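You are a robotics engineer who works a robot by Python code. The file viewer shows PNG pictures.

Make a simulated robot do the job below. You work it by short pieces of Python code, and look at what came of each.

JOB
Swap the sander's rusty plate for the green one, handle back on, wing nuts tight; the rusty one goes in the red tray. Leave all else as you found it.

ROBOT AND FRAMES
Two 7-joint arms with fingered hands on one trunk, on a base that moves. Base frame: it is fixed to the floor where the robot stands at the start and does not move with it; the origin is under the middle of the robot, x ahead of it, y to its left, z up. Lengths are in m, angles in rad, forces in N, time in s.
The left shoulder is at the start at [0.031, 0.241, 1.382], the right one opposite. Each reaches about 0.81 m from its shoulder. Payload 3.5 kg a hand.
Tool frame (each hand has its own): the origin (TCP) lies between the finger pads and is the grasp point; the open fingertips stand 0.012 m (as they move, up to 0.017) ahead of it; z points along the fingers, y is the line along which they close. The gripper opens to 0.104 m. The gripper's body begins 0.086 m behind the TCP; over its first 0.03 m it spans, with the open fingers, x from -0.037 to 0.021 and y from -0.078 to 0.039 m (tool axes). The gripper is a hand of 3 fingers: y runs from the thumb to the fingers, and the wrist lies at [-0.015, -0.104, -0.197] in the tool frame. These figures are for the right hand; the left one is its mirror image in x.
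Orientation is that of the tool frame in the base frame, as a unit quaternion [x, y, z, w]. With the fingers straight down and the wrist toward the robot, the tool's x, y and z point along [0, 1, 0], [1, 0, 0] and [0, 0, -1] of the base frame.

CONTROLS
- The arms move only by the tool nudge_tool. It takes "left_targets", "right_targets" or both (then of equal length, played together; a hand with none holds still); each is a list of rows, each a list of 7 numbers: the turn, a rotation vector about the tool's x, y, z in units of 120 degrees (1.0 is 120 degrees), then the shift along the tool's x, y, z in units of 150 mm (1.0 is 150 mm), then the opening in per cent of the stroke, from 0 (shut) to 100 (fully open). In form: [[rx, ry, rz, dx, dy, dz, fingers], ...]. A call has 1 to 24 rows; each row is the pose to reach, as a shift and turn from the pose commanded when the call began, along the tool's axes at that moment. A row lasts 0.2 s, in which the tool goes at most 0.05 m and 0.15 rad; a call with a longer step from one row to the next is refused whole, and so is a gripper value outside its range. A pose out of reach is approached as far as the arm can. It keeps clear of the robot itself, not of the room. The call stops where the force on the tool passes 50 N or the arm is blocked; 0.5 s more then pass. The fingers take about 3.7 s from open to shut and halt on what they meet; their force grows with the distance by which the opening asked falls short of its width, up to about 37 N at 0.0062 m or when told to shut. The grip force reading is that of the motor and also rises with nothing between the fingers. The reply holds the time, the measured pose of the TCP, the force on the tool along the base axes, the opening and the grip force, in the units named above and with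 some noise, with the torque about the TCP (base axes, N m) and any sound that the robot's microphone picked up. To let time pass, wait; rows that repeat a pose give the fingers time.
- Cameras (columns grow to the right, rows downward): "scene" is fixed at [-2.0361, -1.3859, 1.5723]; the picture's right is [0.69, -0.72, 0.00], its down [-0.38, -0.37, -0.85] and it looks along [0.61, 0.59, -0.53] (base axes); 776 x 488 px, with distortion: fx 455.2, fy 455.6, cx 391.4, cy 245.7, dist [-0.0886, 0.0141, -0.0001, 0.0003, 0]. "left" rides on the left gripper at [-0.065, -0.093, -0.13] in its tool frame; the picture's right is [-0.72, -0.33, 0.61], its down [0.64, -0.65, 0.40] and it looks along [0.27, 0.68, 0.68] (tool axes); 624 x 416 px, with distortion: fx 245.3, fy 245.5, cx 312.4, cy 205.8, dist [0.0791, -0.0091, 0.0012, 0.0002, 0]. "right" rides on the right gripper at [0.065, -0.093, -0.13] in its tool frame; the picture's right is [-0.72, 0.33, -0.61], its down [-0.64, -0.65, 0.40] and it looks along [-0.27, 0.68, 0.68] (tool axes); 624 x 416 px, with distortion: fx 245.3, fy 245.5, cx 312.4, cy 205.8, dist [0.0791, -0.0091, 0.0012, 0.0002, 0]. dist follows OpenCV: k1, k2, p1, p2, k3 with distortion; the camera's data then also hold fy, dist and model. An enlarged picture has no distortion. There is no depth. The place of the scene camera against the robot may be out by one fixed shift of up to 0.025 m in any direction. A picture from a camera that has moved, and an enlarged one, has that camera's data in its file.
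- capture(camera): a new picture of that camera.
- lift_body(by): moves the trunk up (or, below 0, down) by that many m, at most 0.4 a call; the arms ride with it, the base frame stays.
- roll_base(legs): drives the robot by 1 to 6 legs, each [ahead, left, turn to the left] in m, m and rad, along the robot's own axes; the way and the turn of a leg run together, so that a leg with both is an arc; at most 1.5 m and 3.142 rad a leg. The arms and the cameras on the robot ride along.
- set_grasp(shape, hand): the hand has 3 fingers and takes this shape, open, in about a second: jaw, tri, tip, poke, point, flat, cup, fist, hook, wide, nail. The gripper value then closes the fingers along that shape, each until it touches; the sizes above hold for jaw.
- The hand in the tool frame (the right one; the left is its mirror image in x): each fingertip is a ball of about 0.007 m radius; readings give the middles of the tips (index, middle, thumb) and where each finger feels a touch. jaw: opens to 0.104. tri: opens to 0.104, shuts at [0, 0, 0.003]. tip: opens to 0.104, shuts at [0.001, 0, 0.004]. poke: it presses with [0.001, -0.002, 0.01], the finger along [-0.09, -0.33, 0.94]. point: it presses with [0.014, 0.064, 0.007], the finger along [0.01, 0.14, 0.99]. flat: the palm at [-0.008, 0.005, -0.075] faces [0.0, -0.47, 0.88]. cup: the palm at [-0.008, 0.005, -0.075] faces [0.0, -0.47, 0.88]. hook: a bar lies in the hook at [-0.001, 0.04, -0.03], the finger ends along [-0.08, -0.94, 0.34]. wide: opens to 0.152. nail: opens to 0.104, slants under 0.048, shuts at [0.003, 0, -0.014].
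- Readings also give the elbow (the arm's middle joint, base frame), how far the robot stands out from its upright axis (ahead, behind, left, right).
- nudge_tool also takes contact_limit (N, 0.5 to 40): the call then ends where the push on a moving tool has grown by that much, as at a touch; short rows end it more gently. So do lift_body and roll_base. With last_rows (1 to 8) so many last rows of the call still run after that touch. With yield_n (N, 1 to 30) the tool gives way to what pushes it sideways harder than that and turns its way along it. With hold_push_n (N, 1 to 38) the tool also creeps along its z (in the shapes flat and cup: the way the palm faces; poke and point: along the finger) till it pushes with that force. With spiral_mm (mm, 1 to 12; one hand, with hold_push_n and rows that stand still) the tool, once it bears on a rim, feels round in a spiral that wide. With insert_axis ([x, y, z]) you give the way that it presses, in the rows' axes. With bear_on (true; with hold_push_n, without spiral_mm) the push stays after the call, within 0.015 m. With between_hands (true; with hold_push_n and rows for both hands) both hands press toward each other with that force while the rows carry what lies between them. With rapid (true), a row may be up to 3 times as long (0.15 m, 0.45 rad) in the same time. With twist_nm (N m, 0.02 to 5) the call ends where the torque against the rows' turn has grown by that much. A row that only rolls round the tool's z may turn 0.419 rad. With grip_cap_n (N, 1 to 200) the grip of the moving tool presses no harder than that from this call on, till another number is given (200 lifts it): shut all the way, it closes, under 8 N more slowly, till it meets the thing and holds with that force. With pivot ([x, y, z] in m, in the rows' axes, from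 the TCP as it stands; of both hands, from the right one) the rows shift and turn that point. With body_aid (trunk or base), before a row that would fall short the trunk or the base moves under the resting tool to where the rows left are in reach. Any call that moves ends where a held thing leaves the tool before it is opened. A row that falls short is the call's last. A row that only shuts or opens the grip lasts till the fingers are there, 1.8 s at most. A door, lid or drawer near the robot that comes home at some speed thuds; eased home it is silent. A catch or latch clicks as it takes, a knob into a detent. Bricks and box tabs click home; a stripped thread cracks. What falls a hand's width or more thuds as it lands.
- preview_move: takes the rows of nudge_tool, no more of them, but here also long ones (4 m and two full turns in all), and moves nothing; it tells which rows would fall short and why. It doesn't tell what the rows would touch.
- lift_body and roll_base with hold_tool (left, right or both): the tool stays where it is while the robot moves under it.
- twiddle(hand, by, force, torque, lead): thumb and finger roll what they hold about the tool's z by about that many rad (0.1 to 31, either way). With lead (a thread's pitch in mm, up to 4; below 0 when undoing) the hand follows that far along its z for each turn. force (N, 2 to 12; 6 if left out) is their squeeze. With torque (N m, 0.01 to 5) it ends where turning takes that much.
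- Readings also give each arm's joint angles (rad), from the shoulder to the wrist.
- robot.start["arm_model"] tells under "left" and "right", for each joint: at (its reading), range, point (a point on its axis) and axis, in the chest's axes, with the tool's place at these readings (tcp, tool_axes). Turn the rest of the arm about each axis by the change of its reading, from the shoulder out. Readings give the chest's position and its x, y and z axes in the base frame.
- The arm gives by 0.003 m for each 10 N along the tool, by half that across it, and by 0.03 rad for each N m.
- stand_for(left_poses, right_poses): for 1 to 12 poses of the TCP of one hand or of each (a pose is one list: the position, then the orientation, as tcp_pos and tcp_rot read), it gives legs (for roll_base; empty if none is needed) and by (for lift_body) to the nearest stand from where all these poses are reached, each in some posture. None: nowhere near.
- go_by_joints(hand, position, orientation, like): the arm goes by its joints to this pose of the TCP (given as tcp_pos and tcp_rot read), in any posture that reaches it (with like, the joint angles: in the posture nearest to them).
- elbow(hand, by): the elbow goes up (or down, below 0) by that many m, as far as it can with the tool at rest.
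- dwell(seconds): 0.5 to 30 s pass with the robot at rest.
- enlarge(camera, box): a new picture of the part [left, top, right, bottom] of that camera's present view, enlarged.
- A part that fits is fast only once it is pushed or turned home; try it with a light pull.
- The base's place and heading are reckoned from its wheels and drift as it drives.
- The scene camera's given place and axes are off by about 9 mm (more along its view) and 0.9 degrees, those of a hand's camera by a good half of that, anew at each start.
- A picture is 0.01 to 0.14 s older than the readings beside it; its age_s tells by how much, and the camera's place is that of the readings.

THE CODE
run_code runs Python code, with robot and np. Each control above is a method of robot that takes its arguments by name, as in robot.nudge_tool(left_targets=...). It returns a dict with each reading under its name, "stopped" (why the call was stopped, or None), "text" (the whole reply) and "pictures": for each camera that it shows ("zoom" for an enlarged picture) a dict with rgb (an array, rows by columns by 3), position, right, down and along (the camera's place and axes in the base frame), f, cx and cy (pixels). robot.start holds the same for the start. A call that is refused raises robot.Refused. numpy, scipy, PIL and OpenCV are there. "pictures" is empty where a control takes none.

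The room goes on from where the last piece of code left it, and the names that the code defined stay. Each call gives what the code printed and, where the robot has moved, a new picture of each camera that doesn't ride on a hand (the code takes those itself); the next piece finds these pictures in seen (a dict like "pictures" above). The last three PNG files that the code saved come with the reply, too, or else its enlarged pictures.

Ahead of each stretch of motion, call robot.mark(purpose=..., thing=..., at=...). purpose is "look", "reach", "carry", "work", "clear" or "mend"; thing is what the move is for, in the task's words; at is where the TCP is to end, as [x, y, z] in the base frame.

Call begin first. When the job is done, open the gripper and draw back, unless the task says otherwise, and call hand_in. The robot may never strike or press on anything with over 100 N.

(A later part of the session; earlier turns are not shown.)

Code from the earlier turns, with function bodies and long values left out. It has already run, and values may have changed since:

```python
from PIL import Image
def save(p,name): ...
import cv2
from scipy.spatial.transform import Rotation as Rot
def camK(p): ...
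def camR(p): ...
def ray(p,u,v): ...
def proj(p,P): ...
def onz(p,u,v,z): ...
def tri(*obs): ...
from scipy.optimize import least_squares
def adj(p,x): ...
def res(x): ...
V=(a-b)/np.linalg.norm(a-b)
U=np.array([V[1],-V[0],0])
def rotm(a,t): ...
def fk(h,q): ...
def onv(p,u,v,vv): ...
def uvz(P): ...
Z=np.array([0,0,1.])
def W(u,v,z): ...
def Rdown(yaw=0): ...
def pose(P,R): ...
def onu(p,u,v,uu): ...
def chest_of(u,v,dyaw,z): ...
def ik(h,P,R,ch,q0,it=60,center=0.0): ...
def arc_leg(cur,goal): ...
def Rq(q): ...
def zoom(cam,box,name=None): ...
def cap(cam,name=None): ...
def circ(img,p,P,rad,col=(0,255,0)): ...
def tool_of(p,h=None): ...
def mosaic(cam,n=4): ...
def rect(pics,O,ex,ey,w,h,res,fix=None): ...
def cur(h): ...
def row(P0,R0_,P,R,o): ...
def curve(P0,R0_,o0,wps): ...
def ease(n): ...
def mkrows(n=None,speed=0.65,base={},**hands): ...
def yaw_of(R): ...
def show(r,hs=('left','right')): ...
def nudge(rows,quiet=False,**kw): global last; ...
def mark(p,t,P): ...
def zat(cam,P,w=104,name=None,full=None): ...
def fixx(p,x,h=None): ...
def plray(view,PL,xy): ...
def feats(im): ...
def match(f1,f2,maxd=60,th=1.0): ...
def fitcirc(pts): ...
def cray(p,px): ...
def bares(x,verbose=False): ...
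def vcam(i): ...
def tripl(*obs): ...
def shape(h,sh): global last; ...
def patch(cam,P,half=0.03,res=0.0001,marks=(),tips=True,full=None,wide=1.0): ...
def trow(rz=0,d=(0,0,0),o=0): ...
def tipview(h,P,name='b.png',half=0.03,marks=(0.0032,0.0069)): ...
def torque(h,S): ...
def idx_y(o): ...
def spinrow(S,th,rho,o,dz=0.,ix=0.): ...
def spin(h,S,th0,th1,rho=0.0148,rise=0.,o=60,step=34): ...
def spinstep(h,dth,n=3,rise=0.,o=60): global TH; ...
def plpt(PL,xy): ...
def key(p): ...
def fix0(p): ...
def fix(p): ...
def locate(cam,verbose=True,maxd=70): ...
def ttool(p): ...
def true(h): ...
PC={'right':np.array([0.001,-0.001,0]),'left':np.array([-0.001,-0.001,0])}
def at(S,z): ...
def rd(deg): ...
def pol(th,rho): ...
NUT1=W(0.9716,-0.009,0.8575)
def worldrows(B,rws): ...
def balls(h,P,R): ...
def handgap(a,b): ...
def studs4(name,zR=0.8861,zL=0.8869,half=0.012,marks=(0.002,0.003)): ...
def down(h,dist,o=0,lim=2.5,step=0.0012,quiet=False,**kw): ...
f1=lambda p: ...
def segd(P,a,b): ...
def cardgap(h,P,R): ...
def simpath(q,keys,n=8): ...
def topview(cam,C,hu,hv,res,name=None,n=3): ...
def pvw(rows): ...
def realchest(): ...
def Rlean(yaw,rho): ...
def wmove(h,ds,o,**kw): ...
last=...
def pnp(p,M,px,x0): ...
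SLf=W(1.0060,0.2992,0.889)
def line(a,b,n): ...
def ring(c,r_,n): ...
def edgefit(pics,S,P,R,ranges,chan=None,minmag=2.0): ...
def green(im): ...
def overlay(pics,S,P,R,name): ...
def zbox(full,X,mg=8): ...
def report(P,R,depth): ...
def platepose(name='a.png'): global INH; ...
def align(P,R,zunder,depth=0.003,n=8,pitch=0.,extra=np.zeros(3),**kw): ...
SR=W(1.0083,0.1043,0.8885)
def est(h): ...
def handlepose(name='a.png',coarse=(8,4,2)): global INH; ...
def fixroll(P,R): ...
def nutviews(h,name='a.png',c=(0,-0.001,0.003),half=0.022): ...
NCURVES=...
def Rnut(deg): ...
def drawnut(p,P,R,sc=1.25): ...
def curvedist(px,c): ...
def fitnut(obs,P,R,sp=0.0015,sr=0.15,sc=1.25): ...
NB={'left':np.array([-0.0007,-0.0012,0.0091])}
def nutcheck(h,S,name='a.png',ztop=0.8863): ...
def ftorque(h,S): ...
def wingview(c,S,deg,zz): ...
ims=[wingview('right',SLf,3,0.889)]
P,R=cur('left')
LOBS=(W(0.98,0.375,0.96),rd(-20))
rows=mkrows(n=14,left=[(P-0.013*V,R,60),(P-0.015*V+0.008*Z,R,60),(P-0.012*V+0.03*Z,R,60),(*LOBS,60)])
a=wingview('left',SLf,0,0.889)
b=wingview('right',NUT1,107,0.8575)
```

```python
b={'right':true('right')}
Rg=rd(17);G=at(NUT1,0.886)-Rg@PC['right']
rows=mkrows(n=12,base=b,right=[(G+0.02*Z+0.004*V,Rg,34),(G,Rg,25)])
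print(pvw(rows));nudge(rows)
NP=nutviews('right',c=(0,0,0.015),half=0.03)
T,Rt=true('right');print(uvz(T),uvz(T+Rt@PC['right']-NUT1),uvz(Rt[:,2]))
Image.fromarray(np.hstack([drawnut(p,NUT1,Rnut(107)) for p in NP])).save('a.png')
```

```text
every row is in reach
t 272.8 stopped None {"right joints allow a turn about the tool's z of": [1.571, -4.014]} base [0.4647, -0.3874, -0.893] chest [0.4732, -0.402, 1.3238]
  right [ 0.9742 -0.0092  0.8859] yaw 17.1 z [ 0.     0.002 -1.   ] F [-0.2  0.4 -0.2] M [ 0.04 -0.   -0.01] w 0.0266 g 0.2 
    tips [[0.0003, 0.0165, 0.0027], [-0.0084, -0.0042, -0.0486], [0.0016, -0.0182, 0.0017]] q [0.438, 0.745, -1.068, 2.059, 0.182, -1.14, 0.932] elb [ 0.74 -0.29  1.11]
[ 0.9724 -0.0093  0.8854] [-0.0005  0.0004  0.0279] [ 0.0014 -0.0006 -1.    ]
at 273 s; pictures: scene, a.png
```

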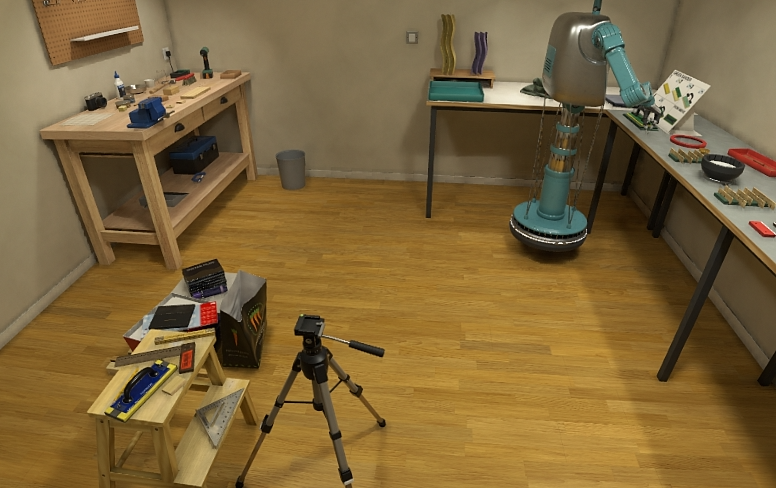

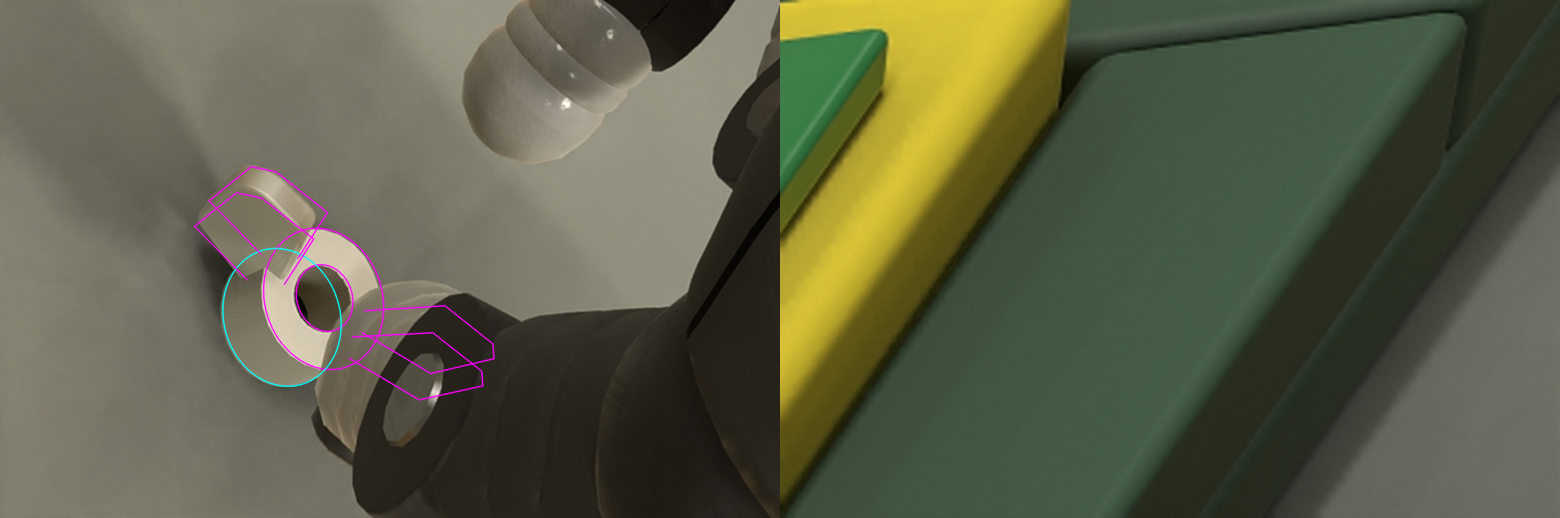

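```python
d=0.0004*U-0.0003*V
zs=[0.004,0.009,0.014,0.018,0.0205,0.022,0.0232,0.0242,0.0252,0.0262,0.0272,0.028]
wmove('right',[d-z*Z for z in zs],21,contact_limit=2.5)
NP=nutviews('right')
T,Rt=true('right');print(uvz(T),uvz(T+Rt@PC['right']-NUT1),uvz(Rt[:,2]),[uvz(T+Rt@np.array(t)-NUT1) for t in last['right_fingertips'][::2]])
Image.fromarray(drawnut(NP[0],NUT1,Rnut(107))).save('a.png')
```

```text
t 275.5 stopped stopped in row 11 (right hand): the force on the tool changed by as much as was asked; the commanded pose now lies on the row's line, as far along as the tool got {'right_touch': [[0.0029, 0.0202, 0.0117], None, None], "right joints allow a turn about the tool's z of": [1.571, -3.84], 'stopped in row 11 (right hand)': "the force on the tool changed by as much as was asked; the commanded pose now lies on the row's line, as far along as the tool got"} base [0.4647, -0.3874, -0.893] chest [0.4732, -0.4019, 1.3238]
  right [ 0.9746 -0.0082  0.8628] yaw 17.1 z [ 0.     0.002 -1.   ] F [-0.2 -0.3  0.1] M [ 0.02 -0.02 -0.03] w 0.0229 g 0.0 
    tips [[-0.0005, 0.0171, 0.0044], [-0.0083, -0.0036, -0.0466], [-0.0006, -0.0194, 0.003]] q [0.41, 0.719, -1.077, 1.983, 0.14, -1.075, 0.934] elb [ 0.74 -0.29  1.1 ]
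[ 0.9735 -0.0088  0.8614] [0.0006 0.0008 0.0039] [ 0.003   0.0007 -1.    ] [array([ 0.0184,  0.0047, -0.0005]), array([-0.0165, -0.0061,  0.0008])]
at 275 s; pictures: scene, a.png
```

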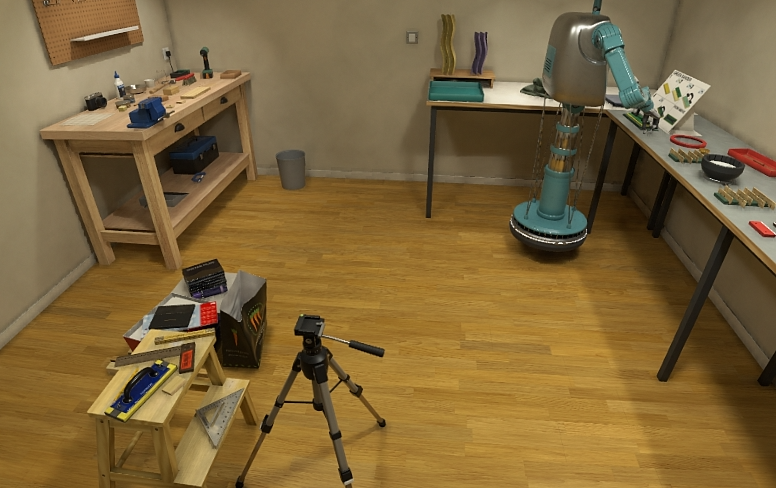

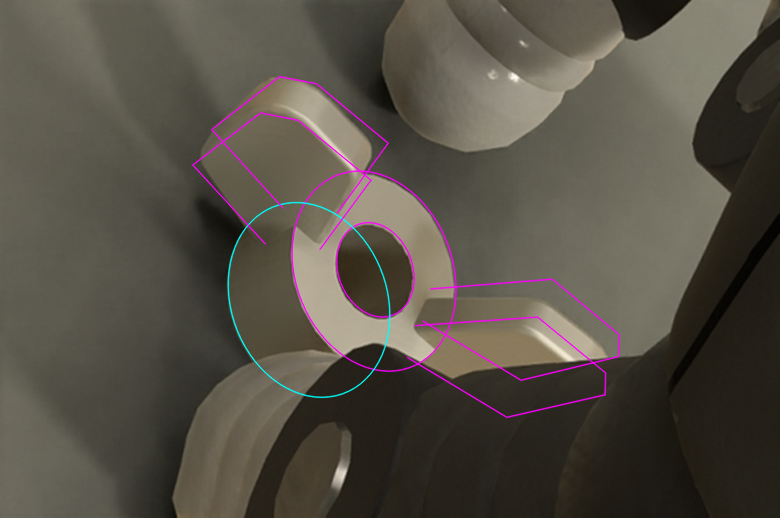

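```python
nudge({'right_targets':[trow(0,(0,-0.0004,0),0)]*4},grip_cap_n=8,hold_push_n=3)
NP=nutviews('right')
T,Rt=true('right');print(uvz(T),uvz(T+Rt@PC['right']-NUT1),uvz(Rt[:,2]),[uvz(T+Rt@np.array(t)-NUT1) for t in last['right_fingertips'][::2]])
Image.fromarray(drawnut(NP[0],NUT1,Rnut(107))).save('a.png')
```

```text
t 277.9 stopped None {'left_mean force': [-0.1, 0.03, 0.26], 'right_mean force': [-0.2, -0.26, 2.78], 'right_touch': [[0.0007, 0.0068, 0.0056], None, [0.0005, -0.0085, 0.0042]], "right joints allow a turn about the tool's z of": [1.571, -3.84]} base [0.4647, -0.3874, -0.893] chest [0.4731, -0.4017, 1.3239]
  right [ 0.976  -0.0085  0.8618] yaw 17.1 z [ 0.003  0.004 -1.   ] F [-1.1  0.1  4.3] M [ 0.03 -0.01  0.01] w 0.0122 g 8.0 
    tips [[0.0004, 0.0096, 0.0028], [-0.0079, -0.0025, -0.0592], [-0.0003, -0.0131, 0.0018]] q [0.407, 0.723, -1.077, 1.983, 0.138, -1.07, 0.934] elb [ 0.73 -0.29  1.1 ]
[ 0.9729 -0.0096  0.8609] [0.0001 0.0001 0.0034] [ 0.0034  0.0011 -1.    ] [array([0.0104, 0.0027, 0.0006]), array([-0.0111, -0.0047,  0.0015])]
at 278 s; pictures: scene, a.png
```

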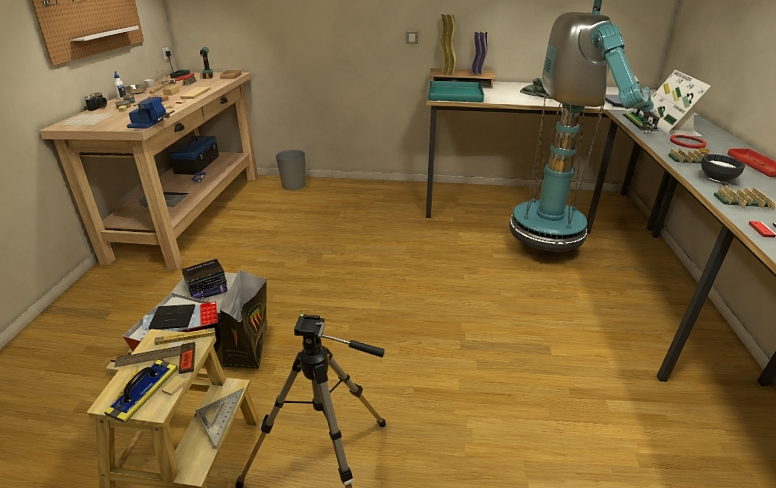

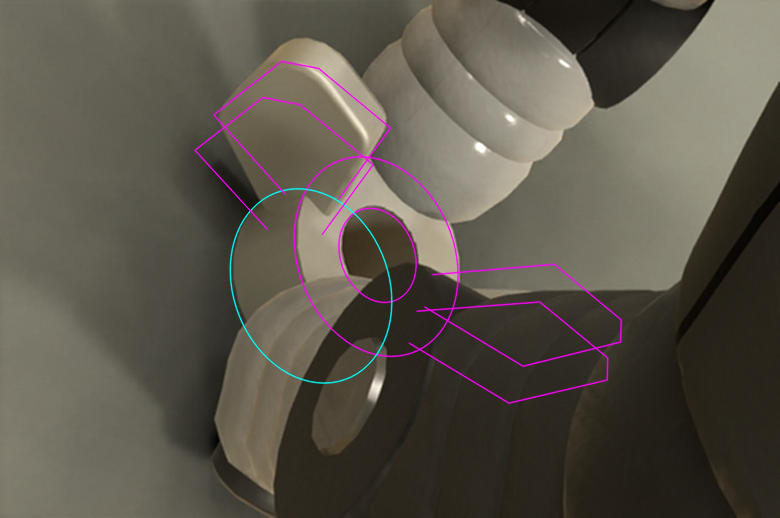

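```python
mark('carry','right wing nut',at(SR,0.897))
wmove('right',[z*Z for z in(0.001,0.003,0.006,0.010,0.014)],0,grip_cap_n=8)
NP=nutviews('right')
T,Rt=true('right');print(uvz(T),uvz(Rt[:,2]))
Image.fromarray(np.hstack([drawnut(NP[0],T+Rt@np.array([0.001,-0.0005,0.0035]),Rnut(103)),cv2.resize(NP[0]['rgb'],None,fx=1.25,fy=1.25,interpolation=cv2.INTER_CUBIC)])).save('a.png')
zoom('scene',[640,112,676,136],'b.png');
```

```text
t 279.5 stopped stopped in row 5 (right hand): the held thing left the tool; the commanded pose is now the measured one {"right joints allow a turn about the tool's z of": [1.571, -4.014], 'stopped in row 5 (right hand)': 'the held thing left the tool; the commanded pose is now the measured one'} base [0.4647, -0.3874, -0.893] chest [0.4732, -0.402, 1.3238]
  right [ 0.9739 -0.0092  0.8745] yaw 17.1 z [ 0.     0.002 -1.   ] F [-0.5  0.  -0.1] M [-0.05 -0.01  0.01] w 0.0006 g 0.1 
    tips [[0.0009, 0.0063, 0.0043], [-0.0096, -0.0035, -0.0528], [0.0007, -0.0076, 0.0018]] q [0.417, 0.733, -1.066, 2.025, 0.159, -1.108, 0.929] elb [ 0.74 -0.29  1.1 ]
[ 0.9724 -0.0093  0.8737] [ 0.0023 -0.0002 -1.    ]
at 280 s; pictures: scene, a.png, b.png
```

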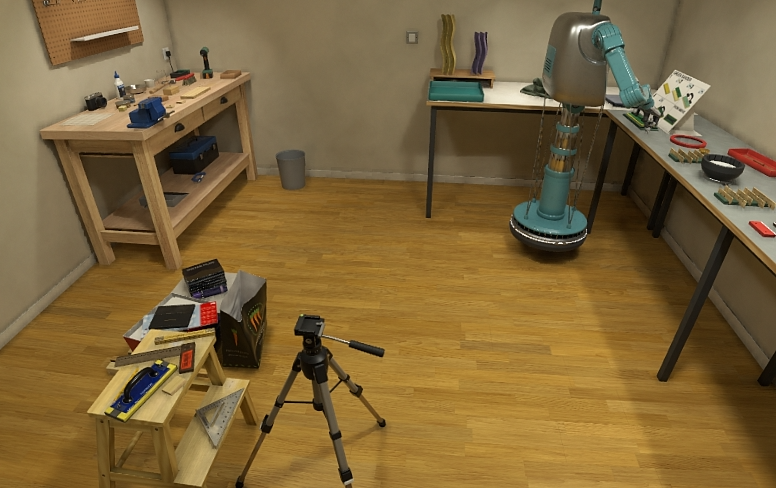

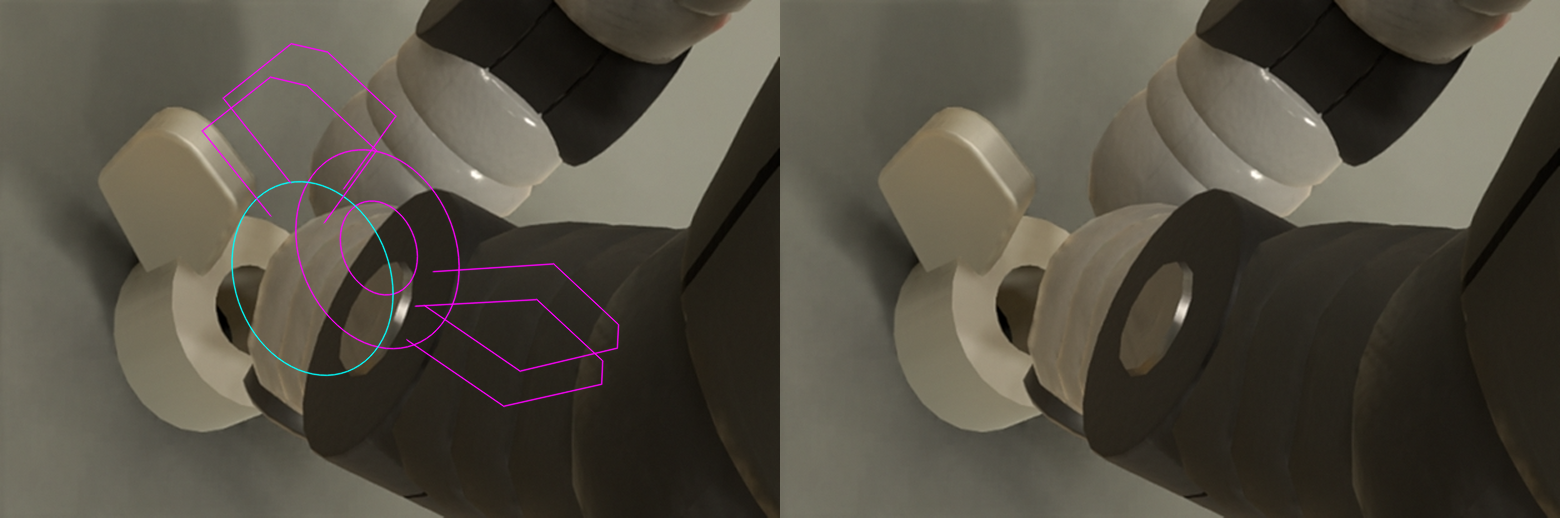

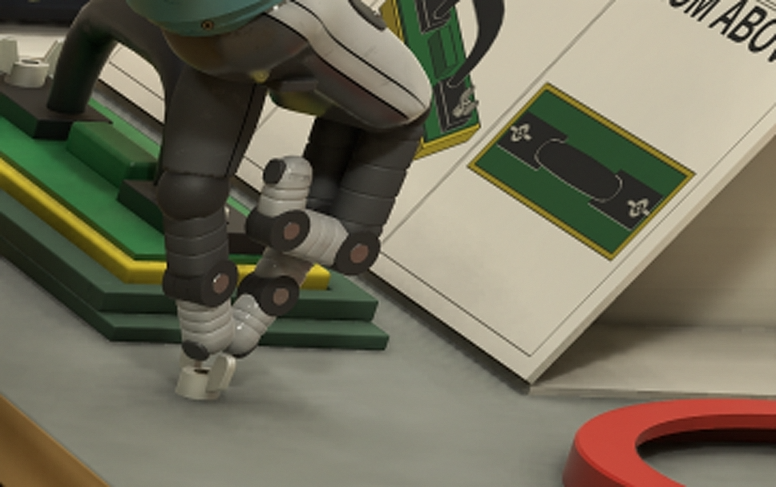

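```python
for k,c in NCURVES.items(): print(k,c.shape, (c*1e3).round(1).tolist() if len(c)<12 else '')
ims=[drawnut(NP[0],NUT1,Rnut(a)) for a in (90,96)]
Image.fromarray(np.hstack(ims)).save('a.png')
zoom('scene',[645,126,654.5,132],'b.png');
```

```text
top (73, 3) 
bore (49, 3) 
bot (73, 3) 
w11 (6, 3) [[4.5, 1.6, 0.0], [7.7, 1.6, 10.0], [14.2, 1.6, 10.0], [16.0, 1.6, 8.0], [15.0, 1.6, -1.7], [6.8, 1.6, -3.7]]
w1-1 (6, 3) [[4.5, -1.6, 0.0], [7.7, -1.6, 10.0], [14.2, -1.6, 10.0], [16.0, -1.6, 8.0], [15.0, -1.6, -1.7], [6.8, -1.6, -3.7]]
w-11 (6, 3) [[-4.5, 1.6, 0.0], [-7.7, 1.6, 10.0], [-14.2, 1.6, 10.0], [-16.0, 1.6, 8.0], [-15.0, 1.6, -1.7], [-6.8, 1.6, -3.7]]
w-1-1 (6, 3) [[-4.5, -1.6, 0.0], [-7.7, -1.6, 10.0], [-14.2, -1.6, 10.0], [-16.0, -1.6, 8.0], [-15.0, -1.6, -1.7], [-6.8, -1.6, -3.7]]
at 280 s; pictures: a.png, b.png
```

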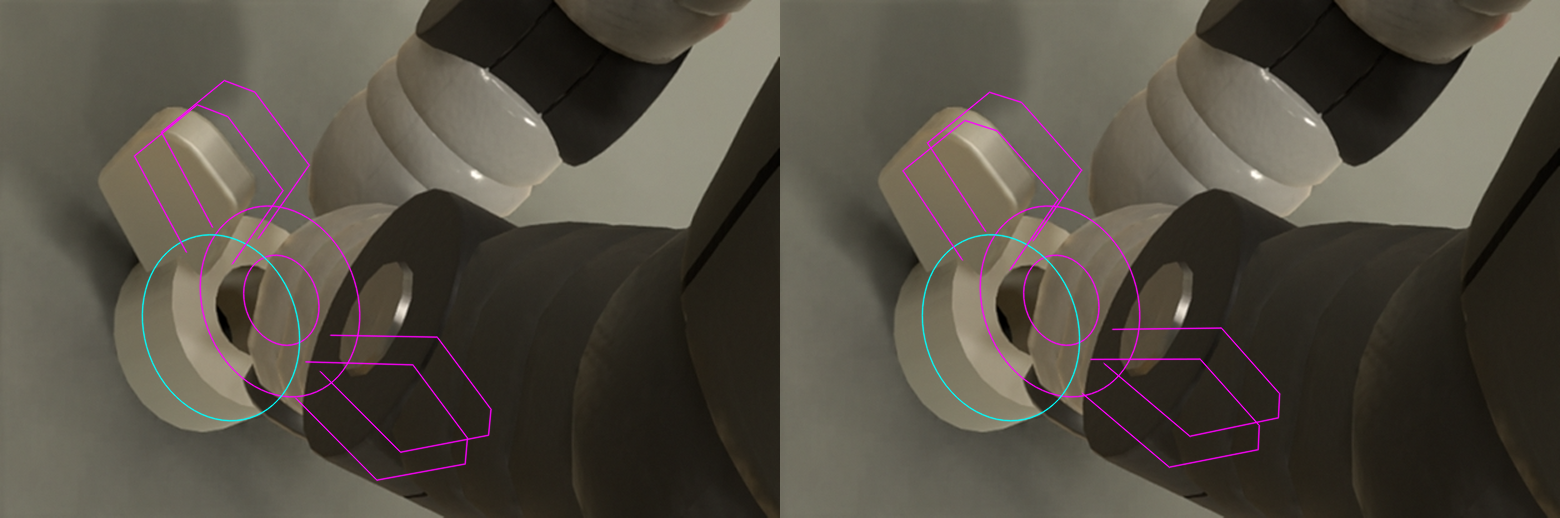

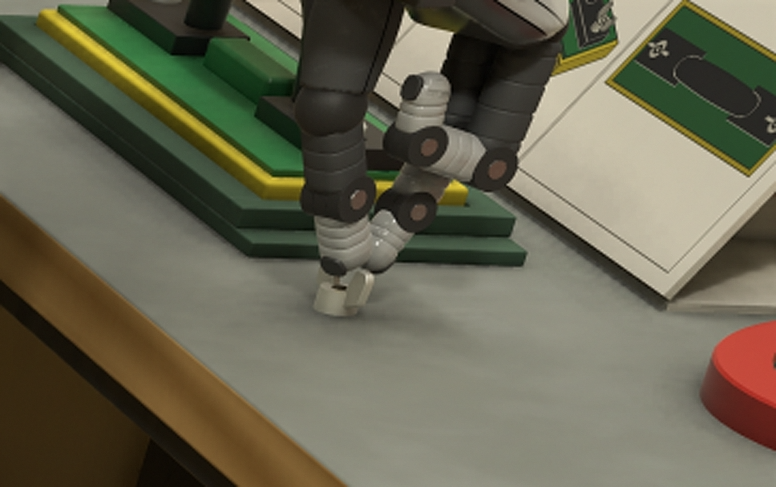

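```python
def fitflat(p,obs,P,deg,sc=1.25):
    f=fix(p)
    def rs(x): return np.concatenate([curvedist((np.array(px,float)+0.5)/sc-0.5,proj(f,NCURVES[k]@Rnut(deg+x[2]).T+P+x[0]*U+x[1]*V))/1.5 for k,px in obs])
    s=least_squares(rs,np.array([-0.002,0.001,0.]),x_scale=[.0002,.0002,1],loss='soft_l1');print('rms',np.sqrt(np.mean(s.fun**2)).round(2),s.x)
    return P+s.x[0]*U+s.x[1]*V,deg+s.x[2]
obs=[('bot',[(115,325),(120,295),(122,375),(145,410),(175,428),(205,431),(235,424)]),('top',[(173,295),(180,345),(205,385),(235,403),(245,217),(275,226)]),('bore',[(217,300),(222,280),(235,268),(225,335),(245,353)]),('w11',[(101,188),(120,222),(143,264)]),('w1-1',[(228,135),(245,160)])]
N2,a2=fitflat(NP[0],obs,NUT1,93);print(uvz(N2),a2)
Image.fromarray(drawnut(NP[0],N2,Rnut(a2))).save('a.png')
print([uvz(T+Rt@np.array(t)-N2) for t in last['right_fingertips'][::2]])
```

```text
rms 1.23 [-0.0025  0.0008  5.2361]
[ 0.9691 -0.0082  0.8575] 98.23608539050349
[array([0.0091, 0.0017, 0.0119]), array([-0.0041, -0.0026,  0.0144])]
at 280 s; pictures: a.png
```

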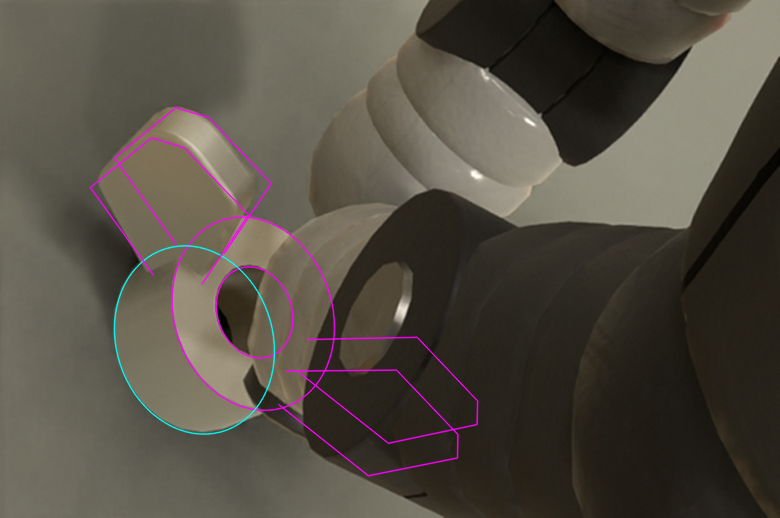

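```python
Rg=rd(7.5);G=N2+pol(97.5-180,0.0112)+0.0075*Z-Rg@np.array([0.0007,-0.001,0])
mark('mend','right wing nut',G)
b={'right':(T,Rt)}
ks=[0,0.05,0.2,0.45,0.7,0.9,1.0];os_=[8,14,18,18,18,18,18]
rows={'right_targets':[row(T,Rt,T+k*(G-T),rd(17.1+k*(7.5-17.1)),o) for k,o in zip(ks,os_)]}
nudge(rows)
NP=nutviews('right',c=(0.005,0,0.006))
T,Rt=true('right');print(uvz(T),uvz(T-G),uvz(Rt[:,2]),[Rnut(97.5).T@(T+Rt@np.array(t)-N2) for t in last['right_fingertips'][::2]])
Image.fromarray(drawnut(NP[0],N2,Rnut(97.5))).save('a.png')
```

```text
t 281.5 stopped None {"right joints allow a turn about the tool's z of": [1.571, -4.189]} base [0.4647, -0.3874, -0.893] chest [0.4732, -0.402, 1.3238]
  right [ 0.9743 -0.0195  0.8642] yaw 7.6 z [-0.003  0.005 -1.   ] F [ 0.  -1.1  0.3] M [-0.01 -0.   -0.01] w 0.0174 g 0.1 
    tips [[-0.0003, 0.0156, 0.0041], [-0.0094, -0.0045, -0.0469], [0.0002, -0.0169, 0.0033]] q [0.356, 0.698, -1.025, 2.012, 0.063, -1.189, 1.058] elb [ 0.73 -0.28  1.09]
[ 0.9714 -0.0197  0.8655] [-0.0002  0.0002  0.0005] [-0.0026  0.0021 -1.    ] [array([-0.012 , -0.0164,  0.0039]), array([-0.0114,  0.0161,  0.0048])]
at 281 s; pictures: scene, a.png
```

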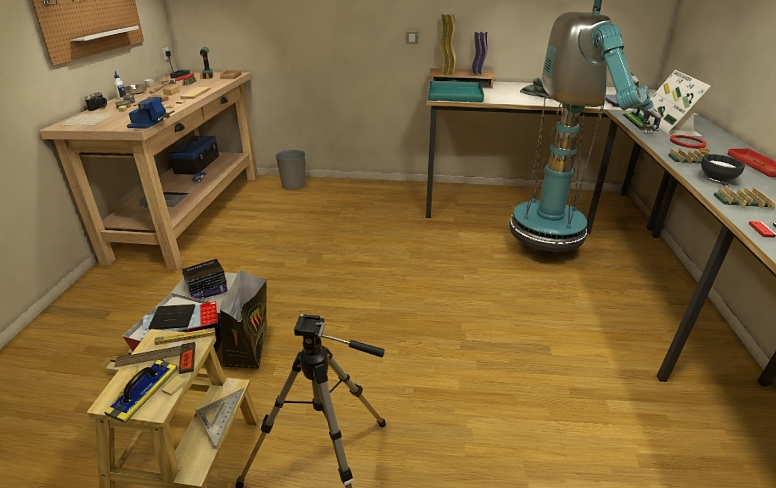

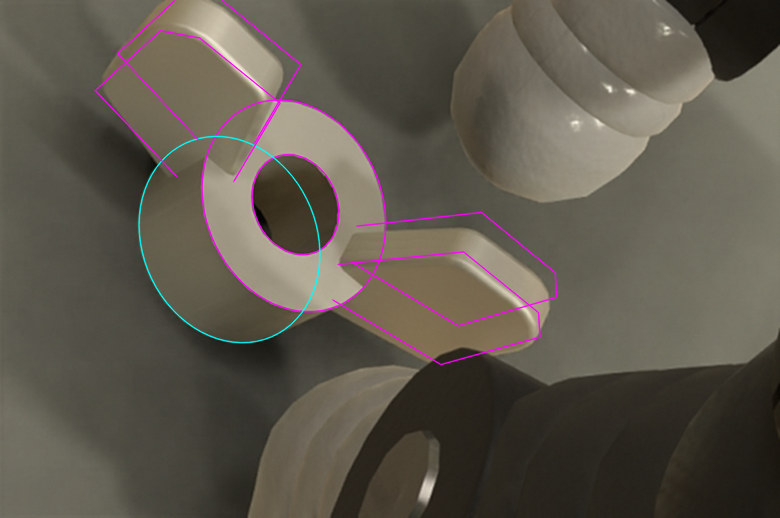

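```python
nudge({'right_targets':[trow(0,(0,0,0.0007),8),trow(0,(0,0,0.0007),0),trow(0,(0,0,0.0007),0)]},grip_cap_n=20)
NP=nutviews('right',c=(0.008,0,0.006))
T,Rt=true('right');print(uvz(T),uvz(T-G),uvz(Rt[:,2]),[Rnut(97.5).T@(T+Rt@np.array(t)-N2) for t in last['right_fingertips'][::2]])
Image.fromarray(drawnut(NP[0],N2,Rnut(97.5))).save('a.png')
zoom('scene',[645,126,654.5,132],'b.png');
```

```text
t 283.4 stopped None {'left_mean force': [0.18, -0.24, 0.16], 'right_mean force': [-0.1, 0.01, -0.06], 'right_touch': [[0.0008, 0.0021, 0.0025], None, [0.0012, -0.0004, 0.002]], "right joints allow a turn about the tool's z of": [1.571, -4.189]} base [0.4647, -0.3874, -0.893] chest [0.4732, -0.402, 1.3238]
  right [ 0.9734 -0.019   0.8645] yaw 7.6 z [-0.003  0.005 -1.   ] F [-0.6 -0.4  0.4] M [-0.01 -0.03 -0.01] w 0.0037 g 20.0 
    tips [[0.0019, 0.0064, 0.0026], [-0.0093, -0.0032, -0.0542], [0.0002, -0.0047, 0.0022]] q [0.354, 0.696, -1.026, 2.011, 0.061, -1.187, 1.058] elb [ 0.72 -0.28  1.09]
[ 0.9716 -0.0195  0.8638] [-0.      0.0004 -0.0012] [-0.0002  0.0028 -1.    ] [array([-0.0096, -0.0074,  0.0038]), array([-0.0113,  0.0037,  0.0041])]
at 283 s; pictures: scene, a.png, b.png
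```

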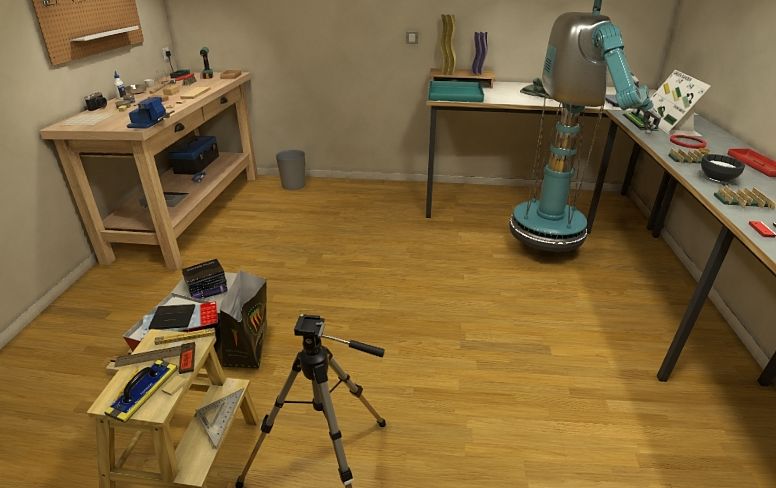

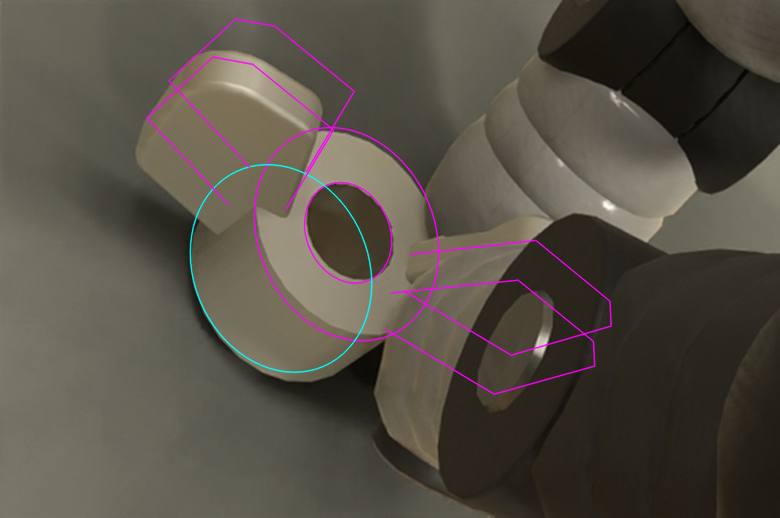

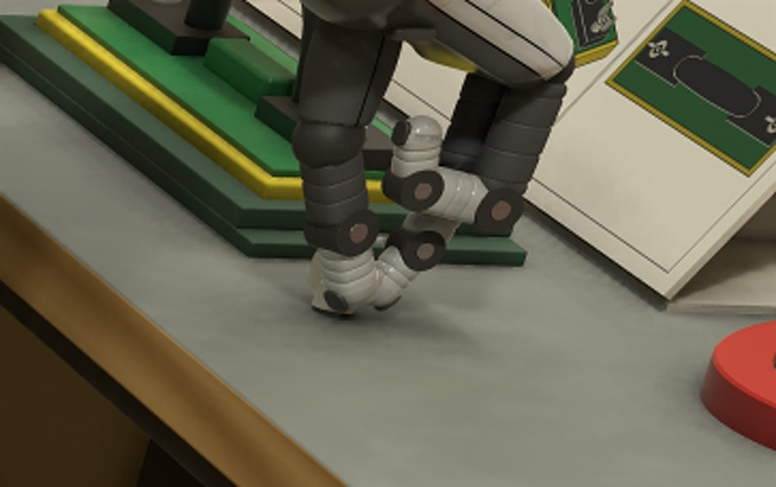

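```python
Nt=Rt.T@(N2+0.0008*Z-T);print(Nt)
mark('carry','right wing nut',at(SR,0.90))
Rg=rd(56);G=at(SR,0.8856+0.008+0.008)-Rg@Nt
rows=mkrows(n=18,base={'right':(T,Rt)},right=[(T+0.02*Z,Rt,0),(at(T,0.905)+0.012*V,rd(14),0),(at(T+0.7*(G-T),0.922),rd(44),0),(G,Rg,0)])
for r in rows['right_targets']: print(uvz(T+Rt@np.array(r[3:6])*0.15),round(r[2]*120,1))
print(pvw(rows),handgap(est('left'),(G,Rg)))
```

```text
[ 0.0115 -0.001   0.0056]
[ 0.9716 -0.0195  0.8712] 0.0
[ 0.9716 -0.0195  0.8842] -0.0
[ 0.9712 -0.0149  0.8971] -2.5
[ 0.9716 -0.0075  0.905 ] -6.5
[ 0.9733 -0.0012  0.9084] -9.7
[0.9758 0.0054 0.9115] -12.9
[0.979  0.0124 0.9142] -16.1
[0.9826 0.0198 0.9164] -19.3
[0.9865 0.0275 0.9183] -22.5
[0.9907 0.0354 0.9198] -25.7
[0.9949 0.0435 0.9209] -29.0
[0.999  0.0518 0.9216] -32.2
[1.003  0.0602 0.922 ] -35.4
[1.0067 0.0689 0.9214] -38.6
[1.0104 0.0781 0.9182] -41.8
[1.0142 0.0878 0.9133] -45.0
[1.017  0.0952 0.9092] -47.4
[1.0184 0.0987 0.9072] -48.5
every row is in reach 0.1954559985263406
at 283 s; pictures: scene
```

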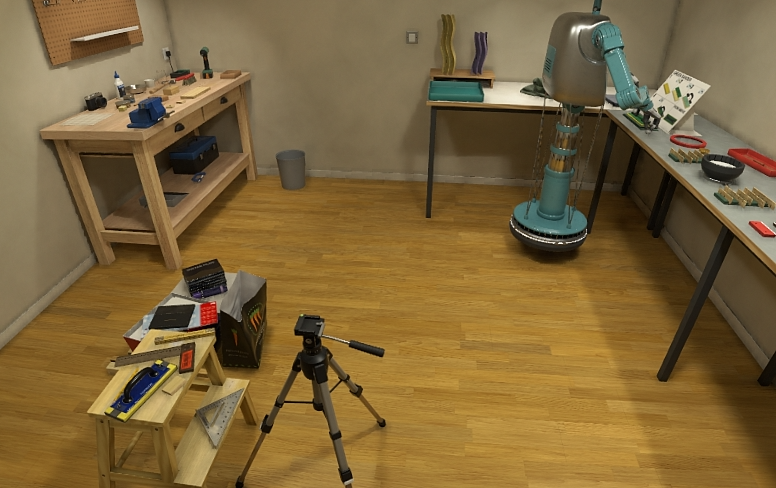

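```python
locate('left',False);locate('right',False)
ims=[patch(c,at(SR,0.8856),half=0.012,res=0.012/200,marks=(0.002,0.003))[0][:399,:399] for c in('left','right')]
Image.fromarray(np.hstack(ims)).save('c.png')
nudge(rows)
NP=nutviews('right',c=(0.009,0,0.011))
T,Rt=true('right');print(uvz(T),uvz(T-G),uvz(Rt[:,2]))
zs=zoom('scene',[640,116,649.5,122],'b.png')
```

```text
t 287.5 stopped None {'right_touch': [[0.0018, 0.002, 0.0038], None, [0.0016, -0.001, 0.0022]], "right joints allow a turn about the tool's z of": [1.92, -2.094]} base [0.4647, -0.3874, -0.893] chest [0.4733, -0.4021, 1.3234]
  right [1.0209 0.1004 0.9073] yaw 56.0 z [-0.006 -0.001 -1.   ] F [0.8 0.4 0.1] M [-0.02  0.02  0.03] w 0.0028 g 20.1 
    tips [[0.0012, 0.0056, 0.0034], [-0.0093, -0.003, -0.0588], [0.0015, -0.0062, 0.0015]] q [0.798, 0.518, -1.22, 1.723, 0.775, -0.922, 0.157] elb [ 0.83 -0.23  1.13]
[1.0187 0.0987 0.9077] [ 0.0003 -0.0001  0.0006] [-0.0002  0.0009 -1.    ]
at 287 s; pictures: scene, c.png, a.png, b.png
```

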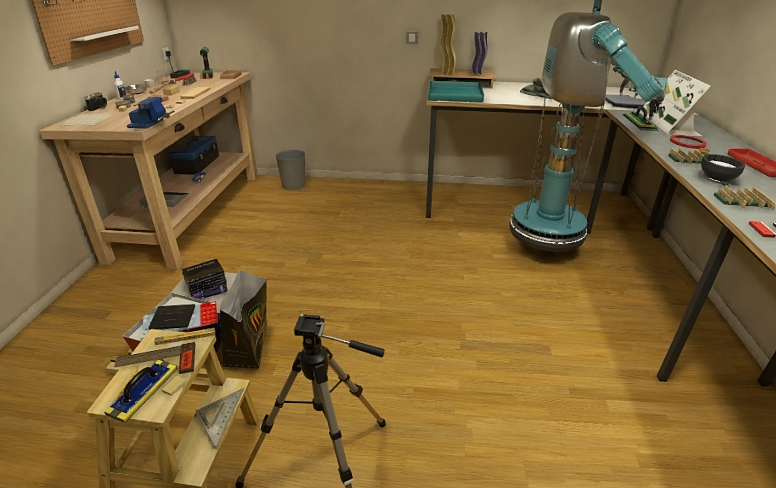

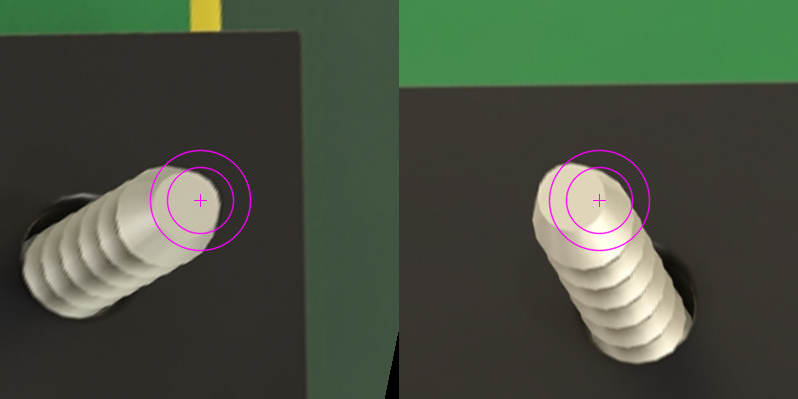

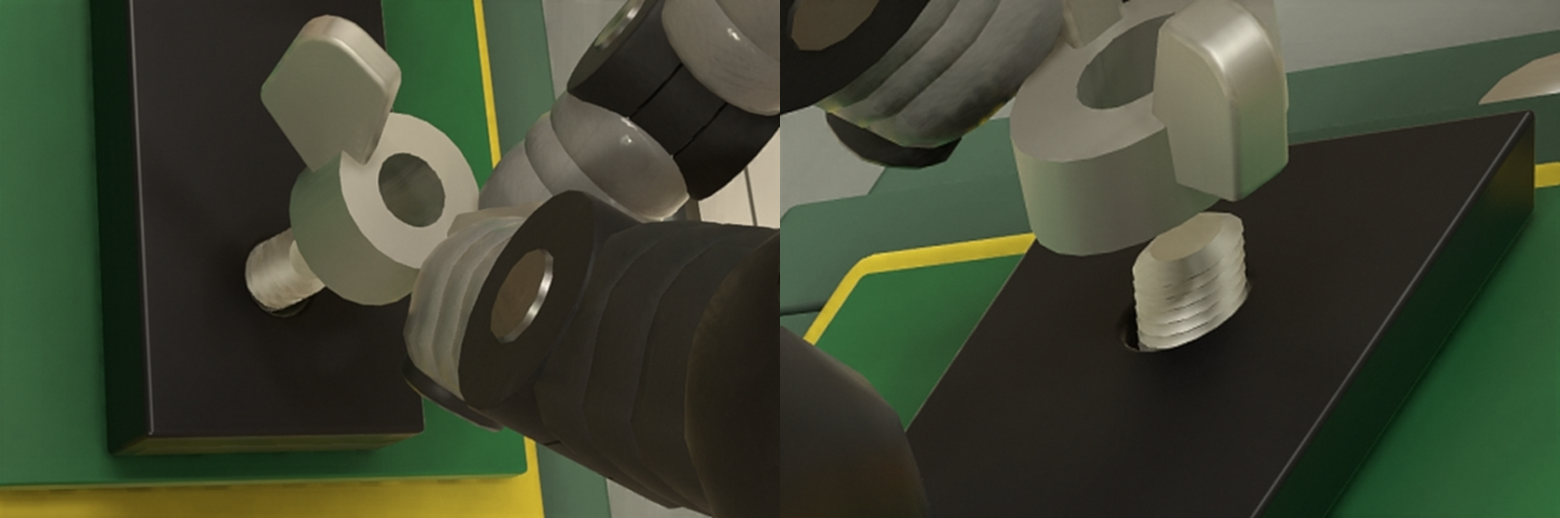

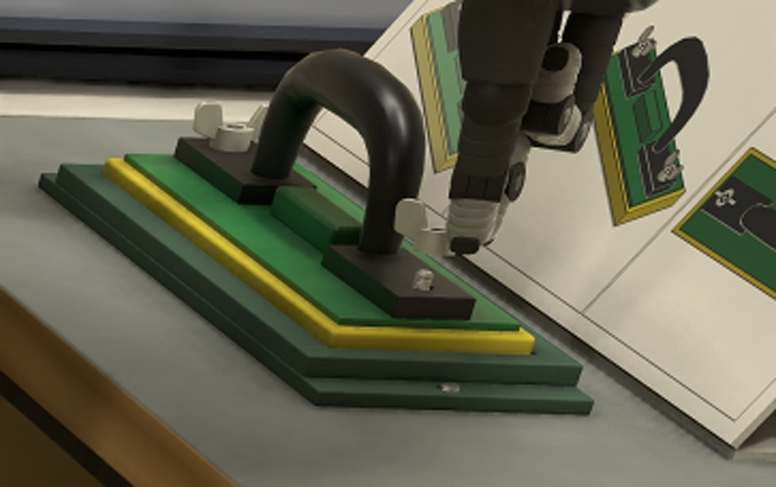

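```python
SR=W(1.0079,0.1056,0.8885)
p0,p1=NP
obs=[(p0,'bot',[(290,215),(294,190),(297,245),(320,278),(350,299),(380,305),(405,298)]),(p0,'top',[(340,170),(347,210),(370,245),(400,264),(395,113),(430,122),(460,150),(477,185)]),(p0,'bore',[(379,180),(386,158),(405,152),(430,165),(445,197),(438,220),(418,227),(392,210)]),(p0,'w11',[(263,100),(285,135),(308,168)]),
(p1,'top',[(231,135),(236,153),(255,162),(300,160),(350,145),(385,128),(236,100),(260,65)]),(p1,'bot',[(255,238),(270,250),(300,255),(340,250),(380,235),(430,210)]),(p1,'bore',[(297,92),(303,105),(325,108),(360,98),(305,68),(335,38),(375,17)]),(p1,'w11',[(395,182),(425,192),(453,200)]),(p1,'w1-1',[(507,155),(508,110)])]
Pn,Rn=fitnut(obs,T+Rt@Nt,Rnut(153))
print(uvz(Pn),'axis',uvz(Rn[:,2]),'wing',np.degrees(np.arctan2(Rn[:,0]@V,Rn[:,0]@U)),'bottom-stud',uvz(Pn-0.008*Rn[:,2]-at(SR,0.8859))*1e3)
print('in tool',Rt.T@(Pn-T),Rt.T@Rn[:,2])
ims=[drawnut(p,Pn,Rn) for p in NP]
for im,p in zip(ims,NP):
    for rr,zz in((0.002,0.8859),(0.003,0.8807)):
        c=np.array([at(SR,zz)+pol(a,rr) for a in range(0,361,10)]);cv2.polylines(im,[np.round(((proj(fix(p),c)+0.5)*1.25-0.5)*16).astype(np.int32)],False,(255,255,0),1,cv2.LINE_AA,4)
Image.fromarray(np.hstack(ims)).save('a.png')
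```

```text
rms 10.63
[1.0091 0.1072 0.901 ] axis [-0.0203  0.1014  0.9946] wing 152.55650283415437 bottom-stud [1.3196 0.789  7.1239]
in tool [0.0128 0.0017 0.0068] [ 0.0742  0.0734 -0.9945]
at 287 s; pictures: a.png
```

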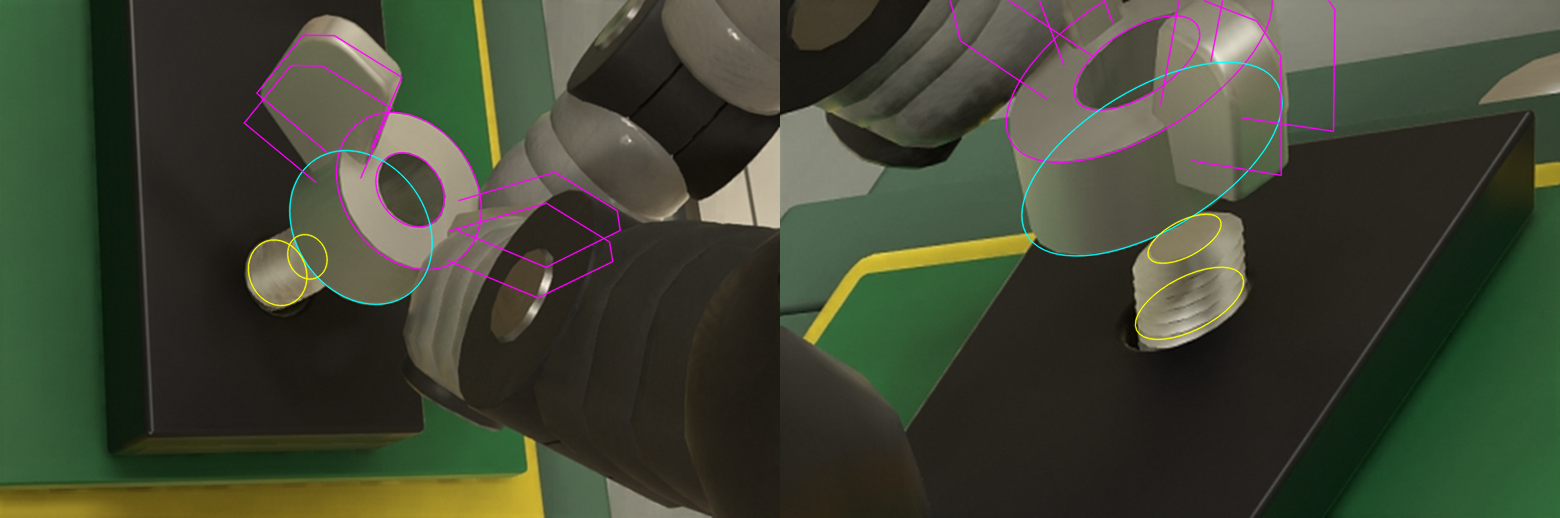

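```python
obs[-2]=(p1,'w1-1',obs[-2][2]);obs[-1]=(p1,'w11',obs[-1][2])
Pn,Rn=fitnut(obs,Pn,Rnut(143))
print(uvz(Pn),'axis',uvz(Rn[:,2]),'wing',np.degrees(np.arctan2(Rn[:,0]@V,Rn[:,0]@U)),'bottom-stud',uvz(Pn-0.008*Rn[:,2]-at(SR,0.8859))*1e3)
print('in tool',Rt.T@(Pn-T),Rt.T@Rn[:,2])
def withstud(NP,Pn,Rn,name='a.png'):
    ims=[drawnut(p,Pn,Rn) for p in NP]
    for im,p in zip(ims,NP):
        for rr,zz in((0.002,0.8859),(0.003,0.8807)):
            c=np.array([at(SR,zz)+pol(a,rr) for a in range(0,361,10)]);cv2.polylines(im,[np.round(((proj(fix(p),c)+0.5)*1.25-0.5)*16).astype(np.int32)],False,(255,255,0),1,cv2.LINE_AA,4)
    Image.fromarray(np.hstack(ims)).save(name)
withstud(NP,Pn,Rn)
```

```text
rms 1.26
[1.0091 0.1072 0.901 ] axis [-0.0025  0.1139  0.9935] wing 142.2667078474186 bottom-stud [1.1886 0.6674 7.1388]
in tool [0.0127 0.0017 0.0068] [ 0.0664  0.0936 -0.9934]
at 287 s; pictures: a.png
```

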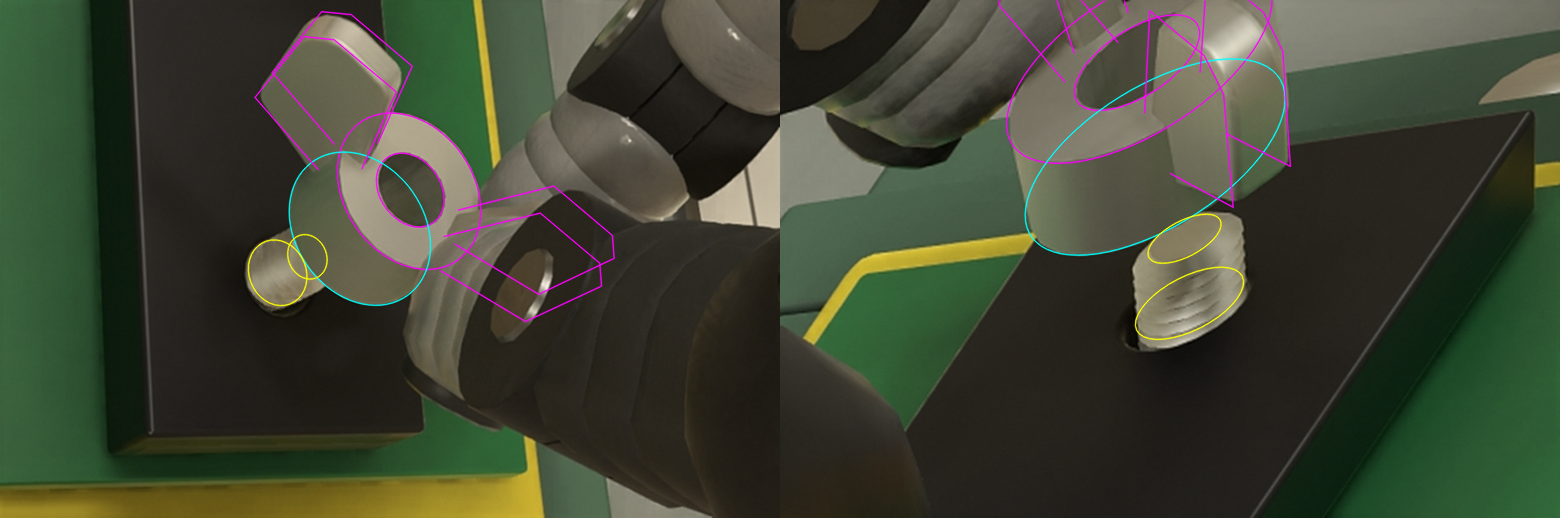

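```python
NIN=(Rt.T@(Pn-T),Rt.T@Rn);NB['right']=Rt.T@(Pn-0.008*Rn[:,2]-T)
ax=np.cross(Rn[:,2],Z);Rg=Rot.from_rotvec(np.radians(3)*Z).as_matrix()@Rot.from_rotvec(ax/np.linalg.norm(ax)*np.arcsin(np.linalg.norm(ax))).as_matrix()@Rt
G=at(SR,0.8859+0.0012)-Rg@NB['right']
# preview of the whole turn that follows
tst=[(G,Rg)]+[(at(SR,0.8843)-Rz@Rg@NB['right'],Rz@Rg) for Rz in [Rot.from_rotvec(-np.radians(a)*Z).as_matrix() for a in range(10,131,10)]]
print(robot.preview_move(right_targets=[row(T,Rt,P_,R_,0) for P_,R_ in tst])['text'][:500])
nudge(mkrows(n=5,base={'right':(T,Rt)},right=[(G,Rg,0)]))
NP=nutviews('right',c=(0.009,0,0.009));T,Rt=true('right')
Pn,Rn=T+Rt@NIN[0],Rt@NIN[1];print('axis',uvz(Rn[:,2]),'bottom-stud',uvz(Pn-0.008*Rn[:,2]-at(SR,0.8859))*1e3)
withstud(NP,Pn,Rn);zs=zoom('scene',[640,116,649.5,122],'b.png')
```

```text
every row is in reach
right fingertips at the last pose, as now bent (base frame): [[0.689, -0.731, 0.896], [0.686, -0.711, 0.956], [0.697, -0.721, 0.896]]
t 288.9 stopped None {'right_touch': [[0.0019, 0.0026, 0.0026], None, [0.0012, -0.0006, 0.0038]], "right joints allow a turn about the tool's z of": [2.094, -2.618]} base [0.4647, -0.3874, -0.893] chest [0.4733, -0.4021, 1.3234]
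  right [1.0212 0.0972 0.9021] yaw 58.8 z [-0.012  0.109 -0.994] F [-0.5  0.5 -0.7] M [-0.03 -0.02  0.02] w 0.0028 g 20.1 
    tips [[0.0012, 0.0056, 0.0034], [-0.0093, -0.003, -0.0588], [0.0015, -0.0062, 0.0015]] q [0.773, 0.567, -1.216, 1.679, 0.937, -0.759, -0.007] elb [ 0.82 -0.24  1.13]
axis [-0.0019  0.0048  1.    ] bottom-stud [ 0.451  -0.7874  1.235 ]
at 289 s; pictures: scene, a.png, b.png
```

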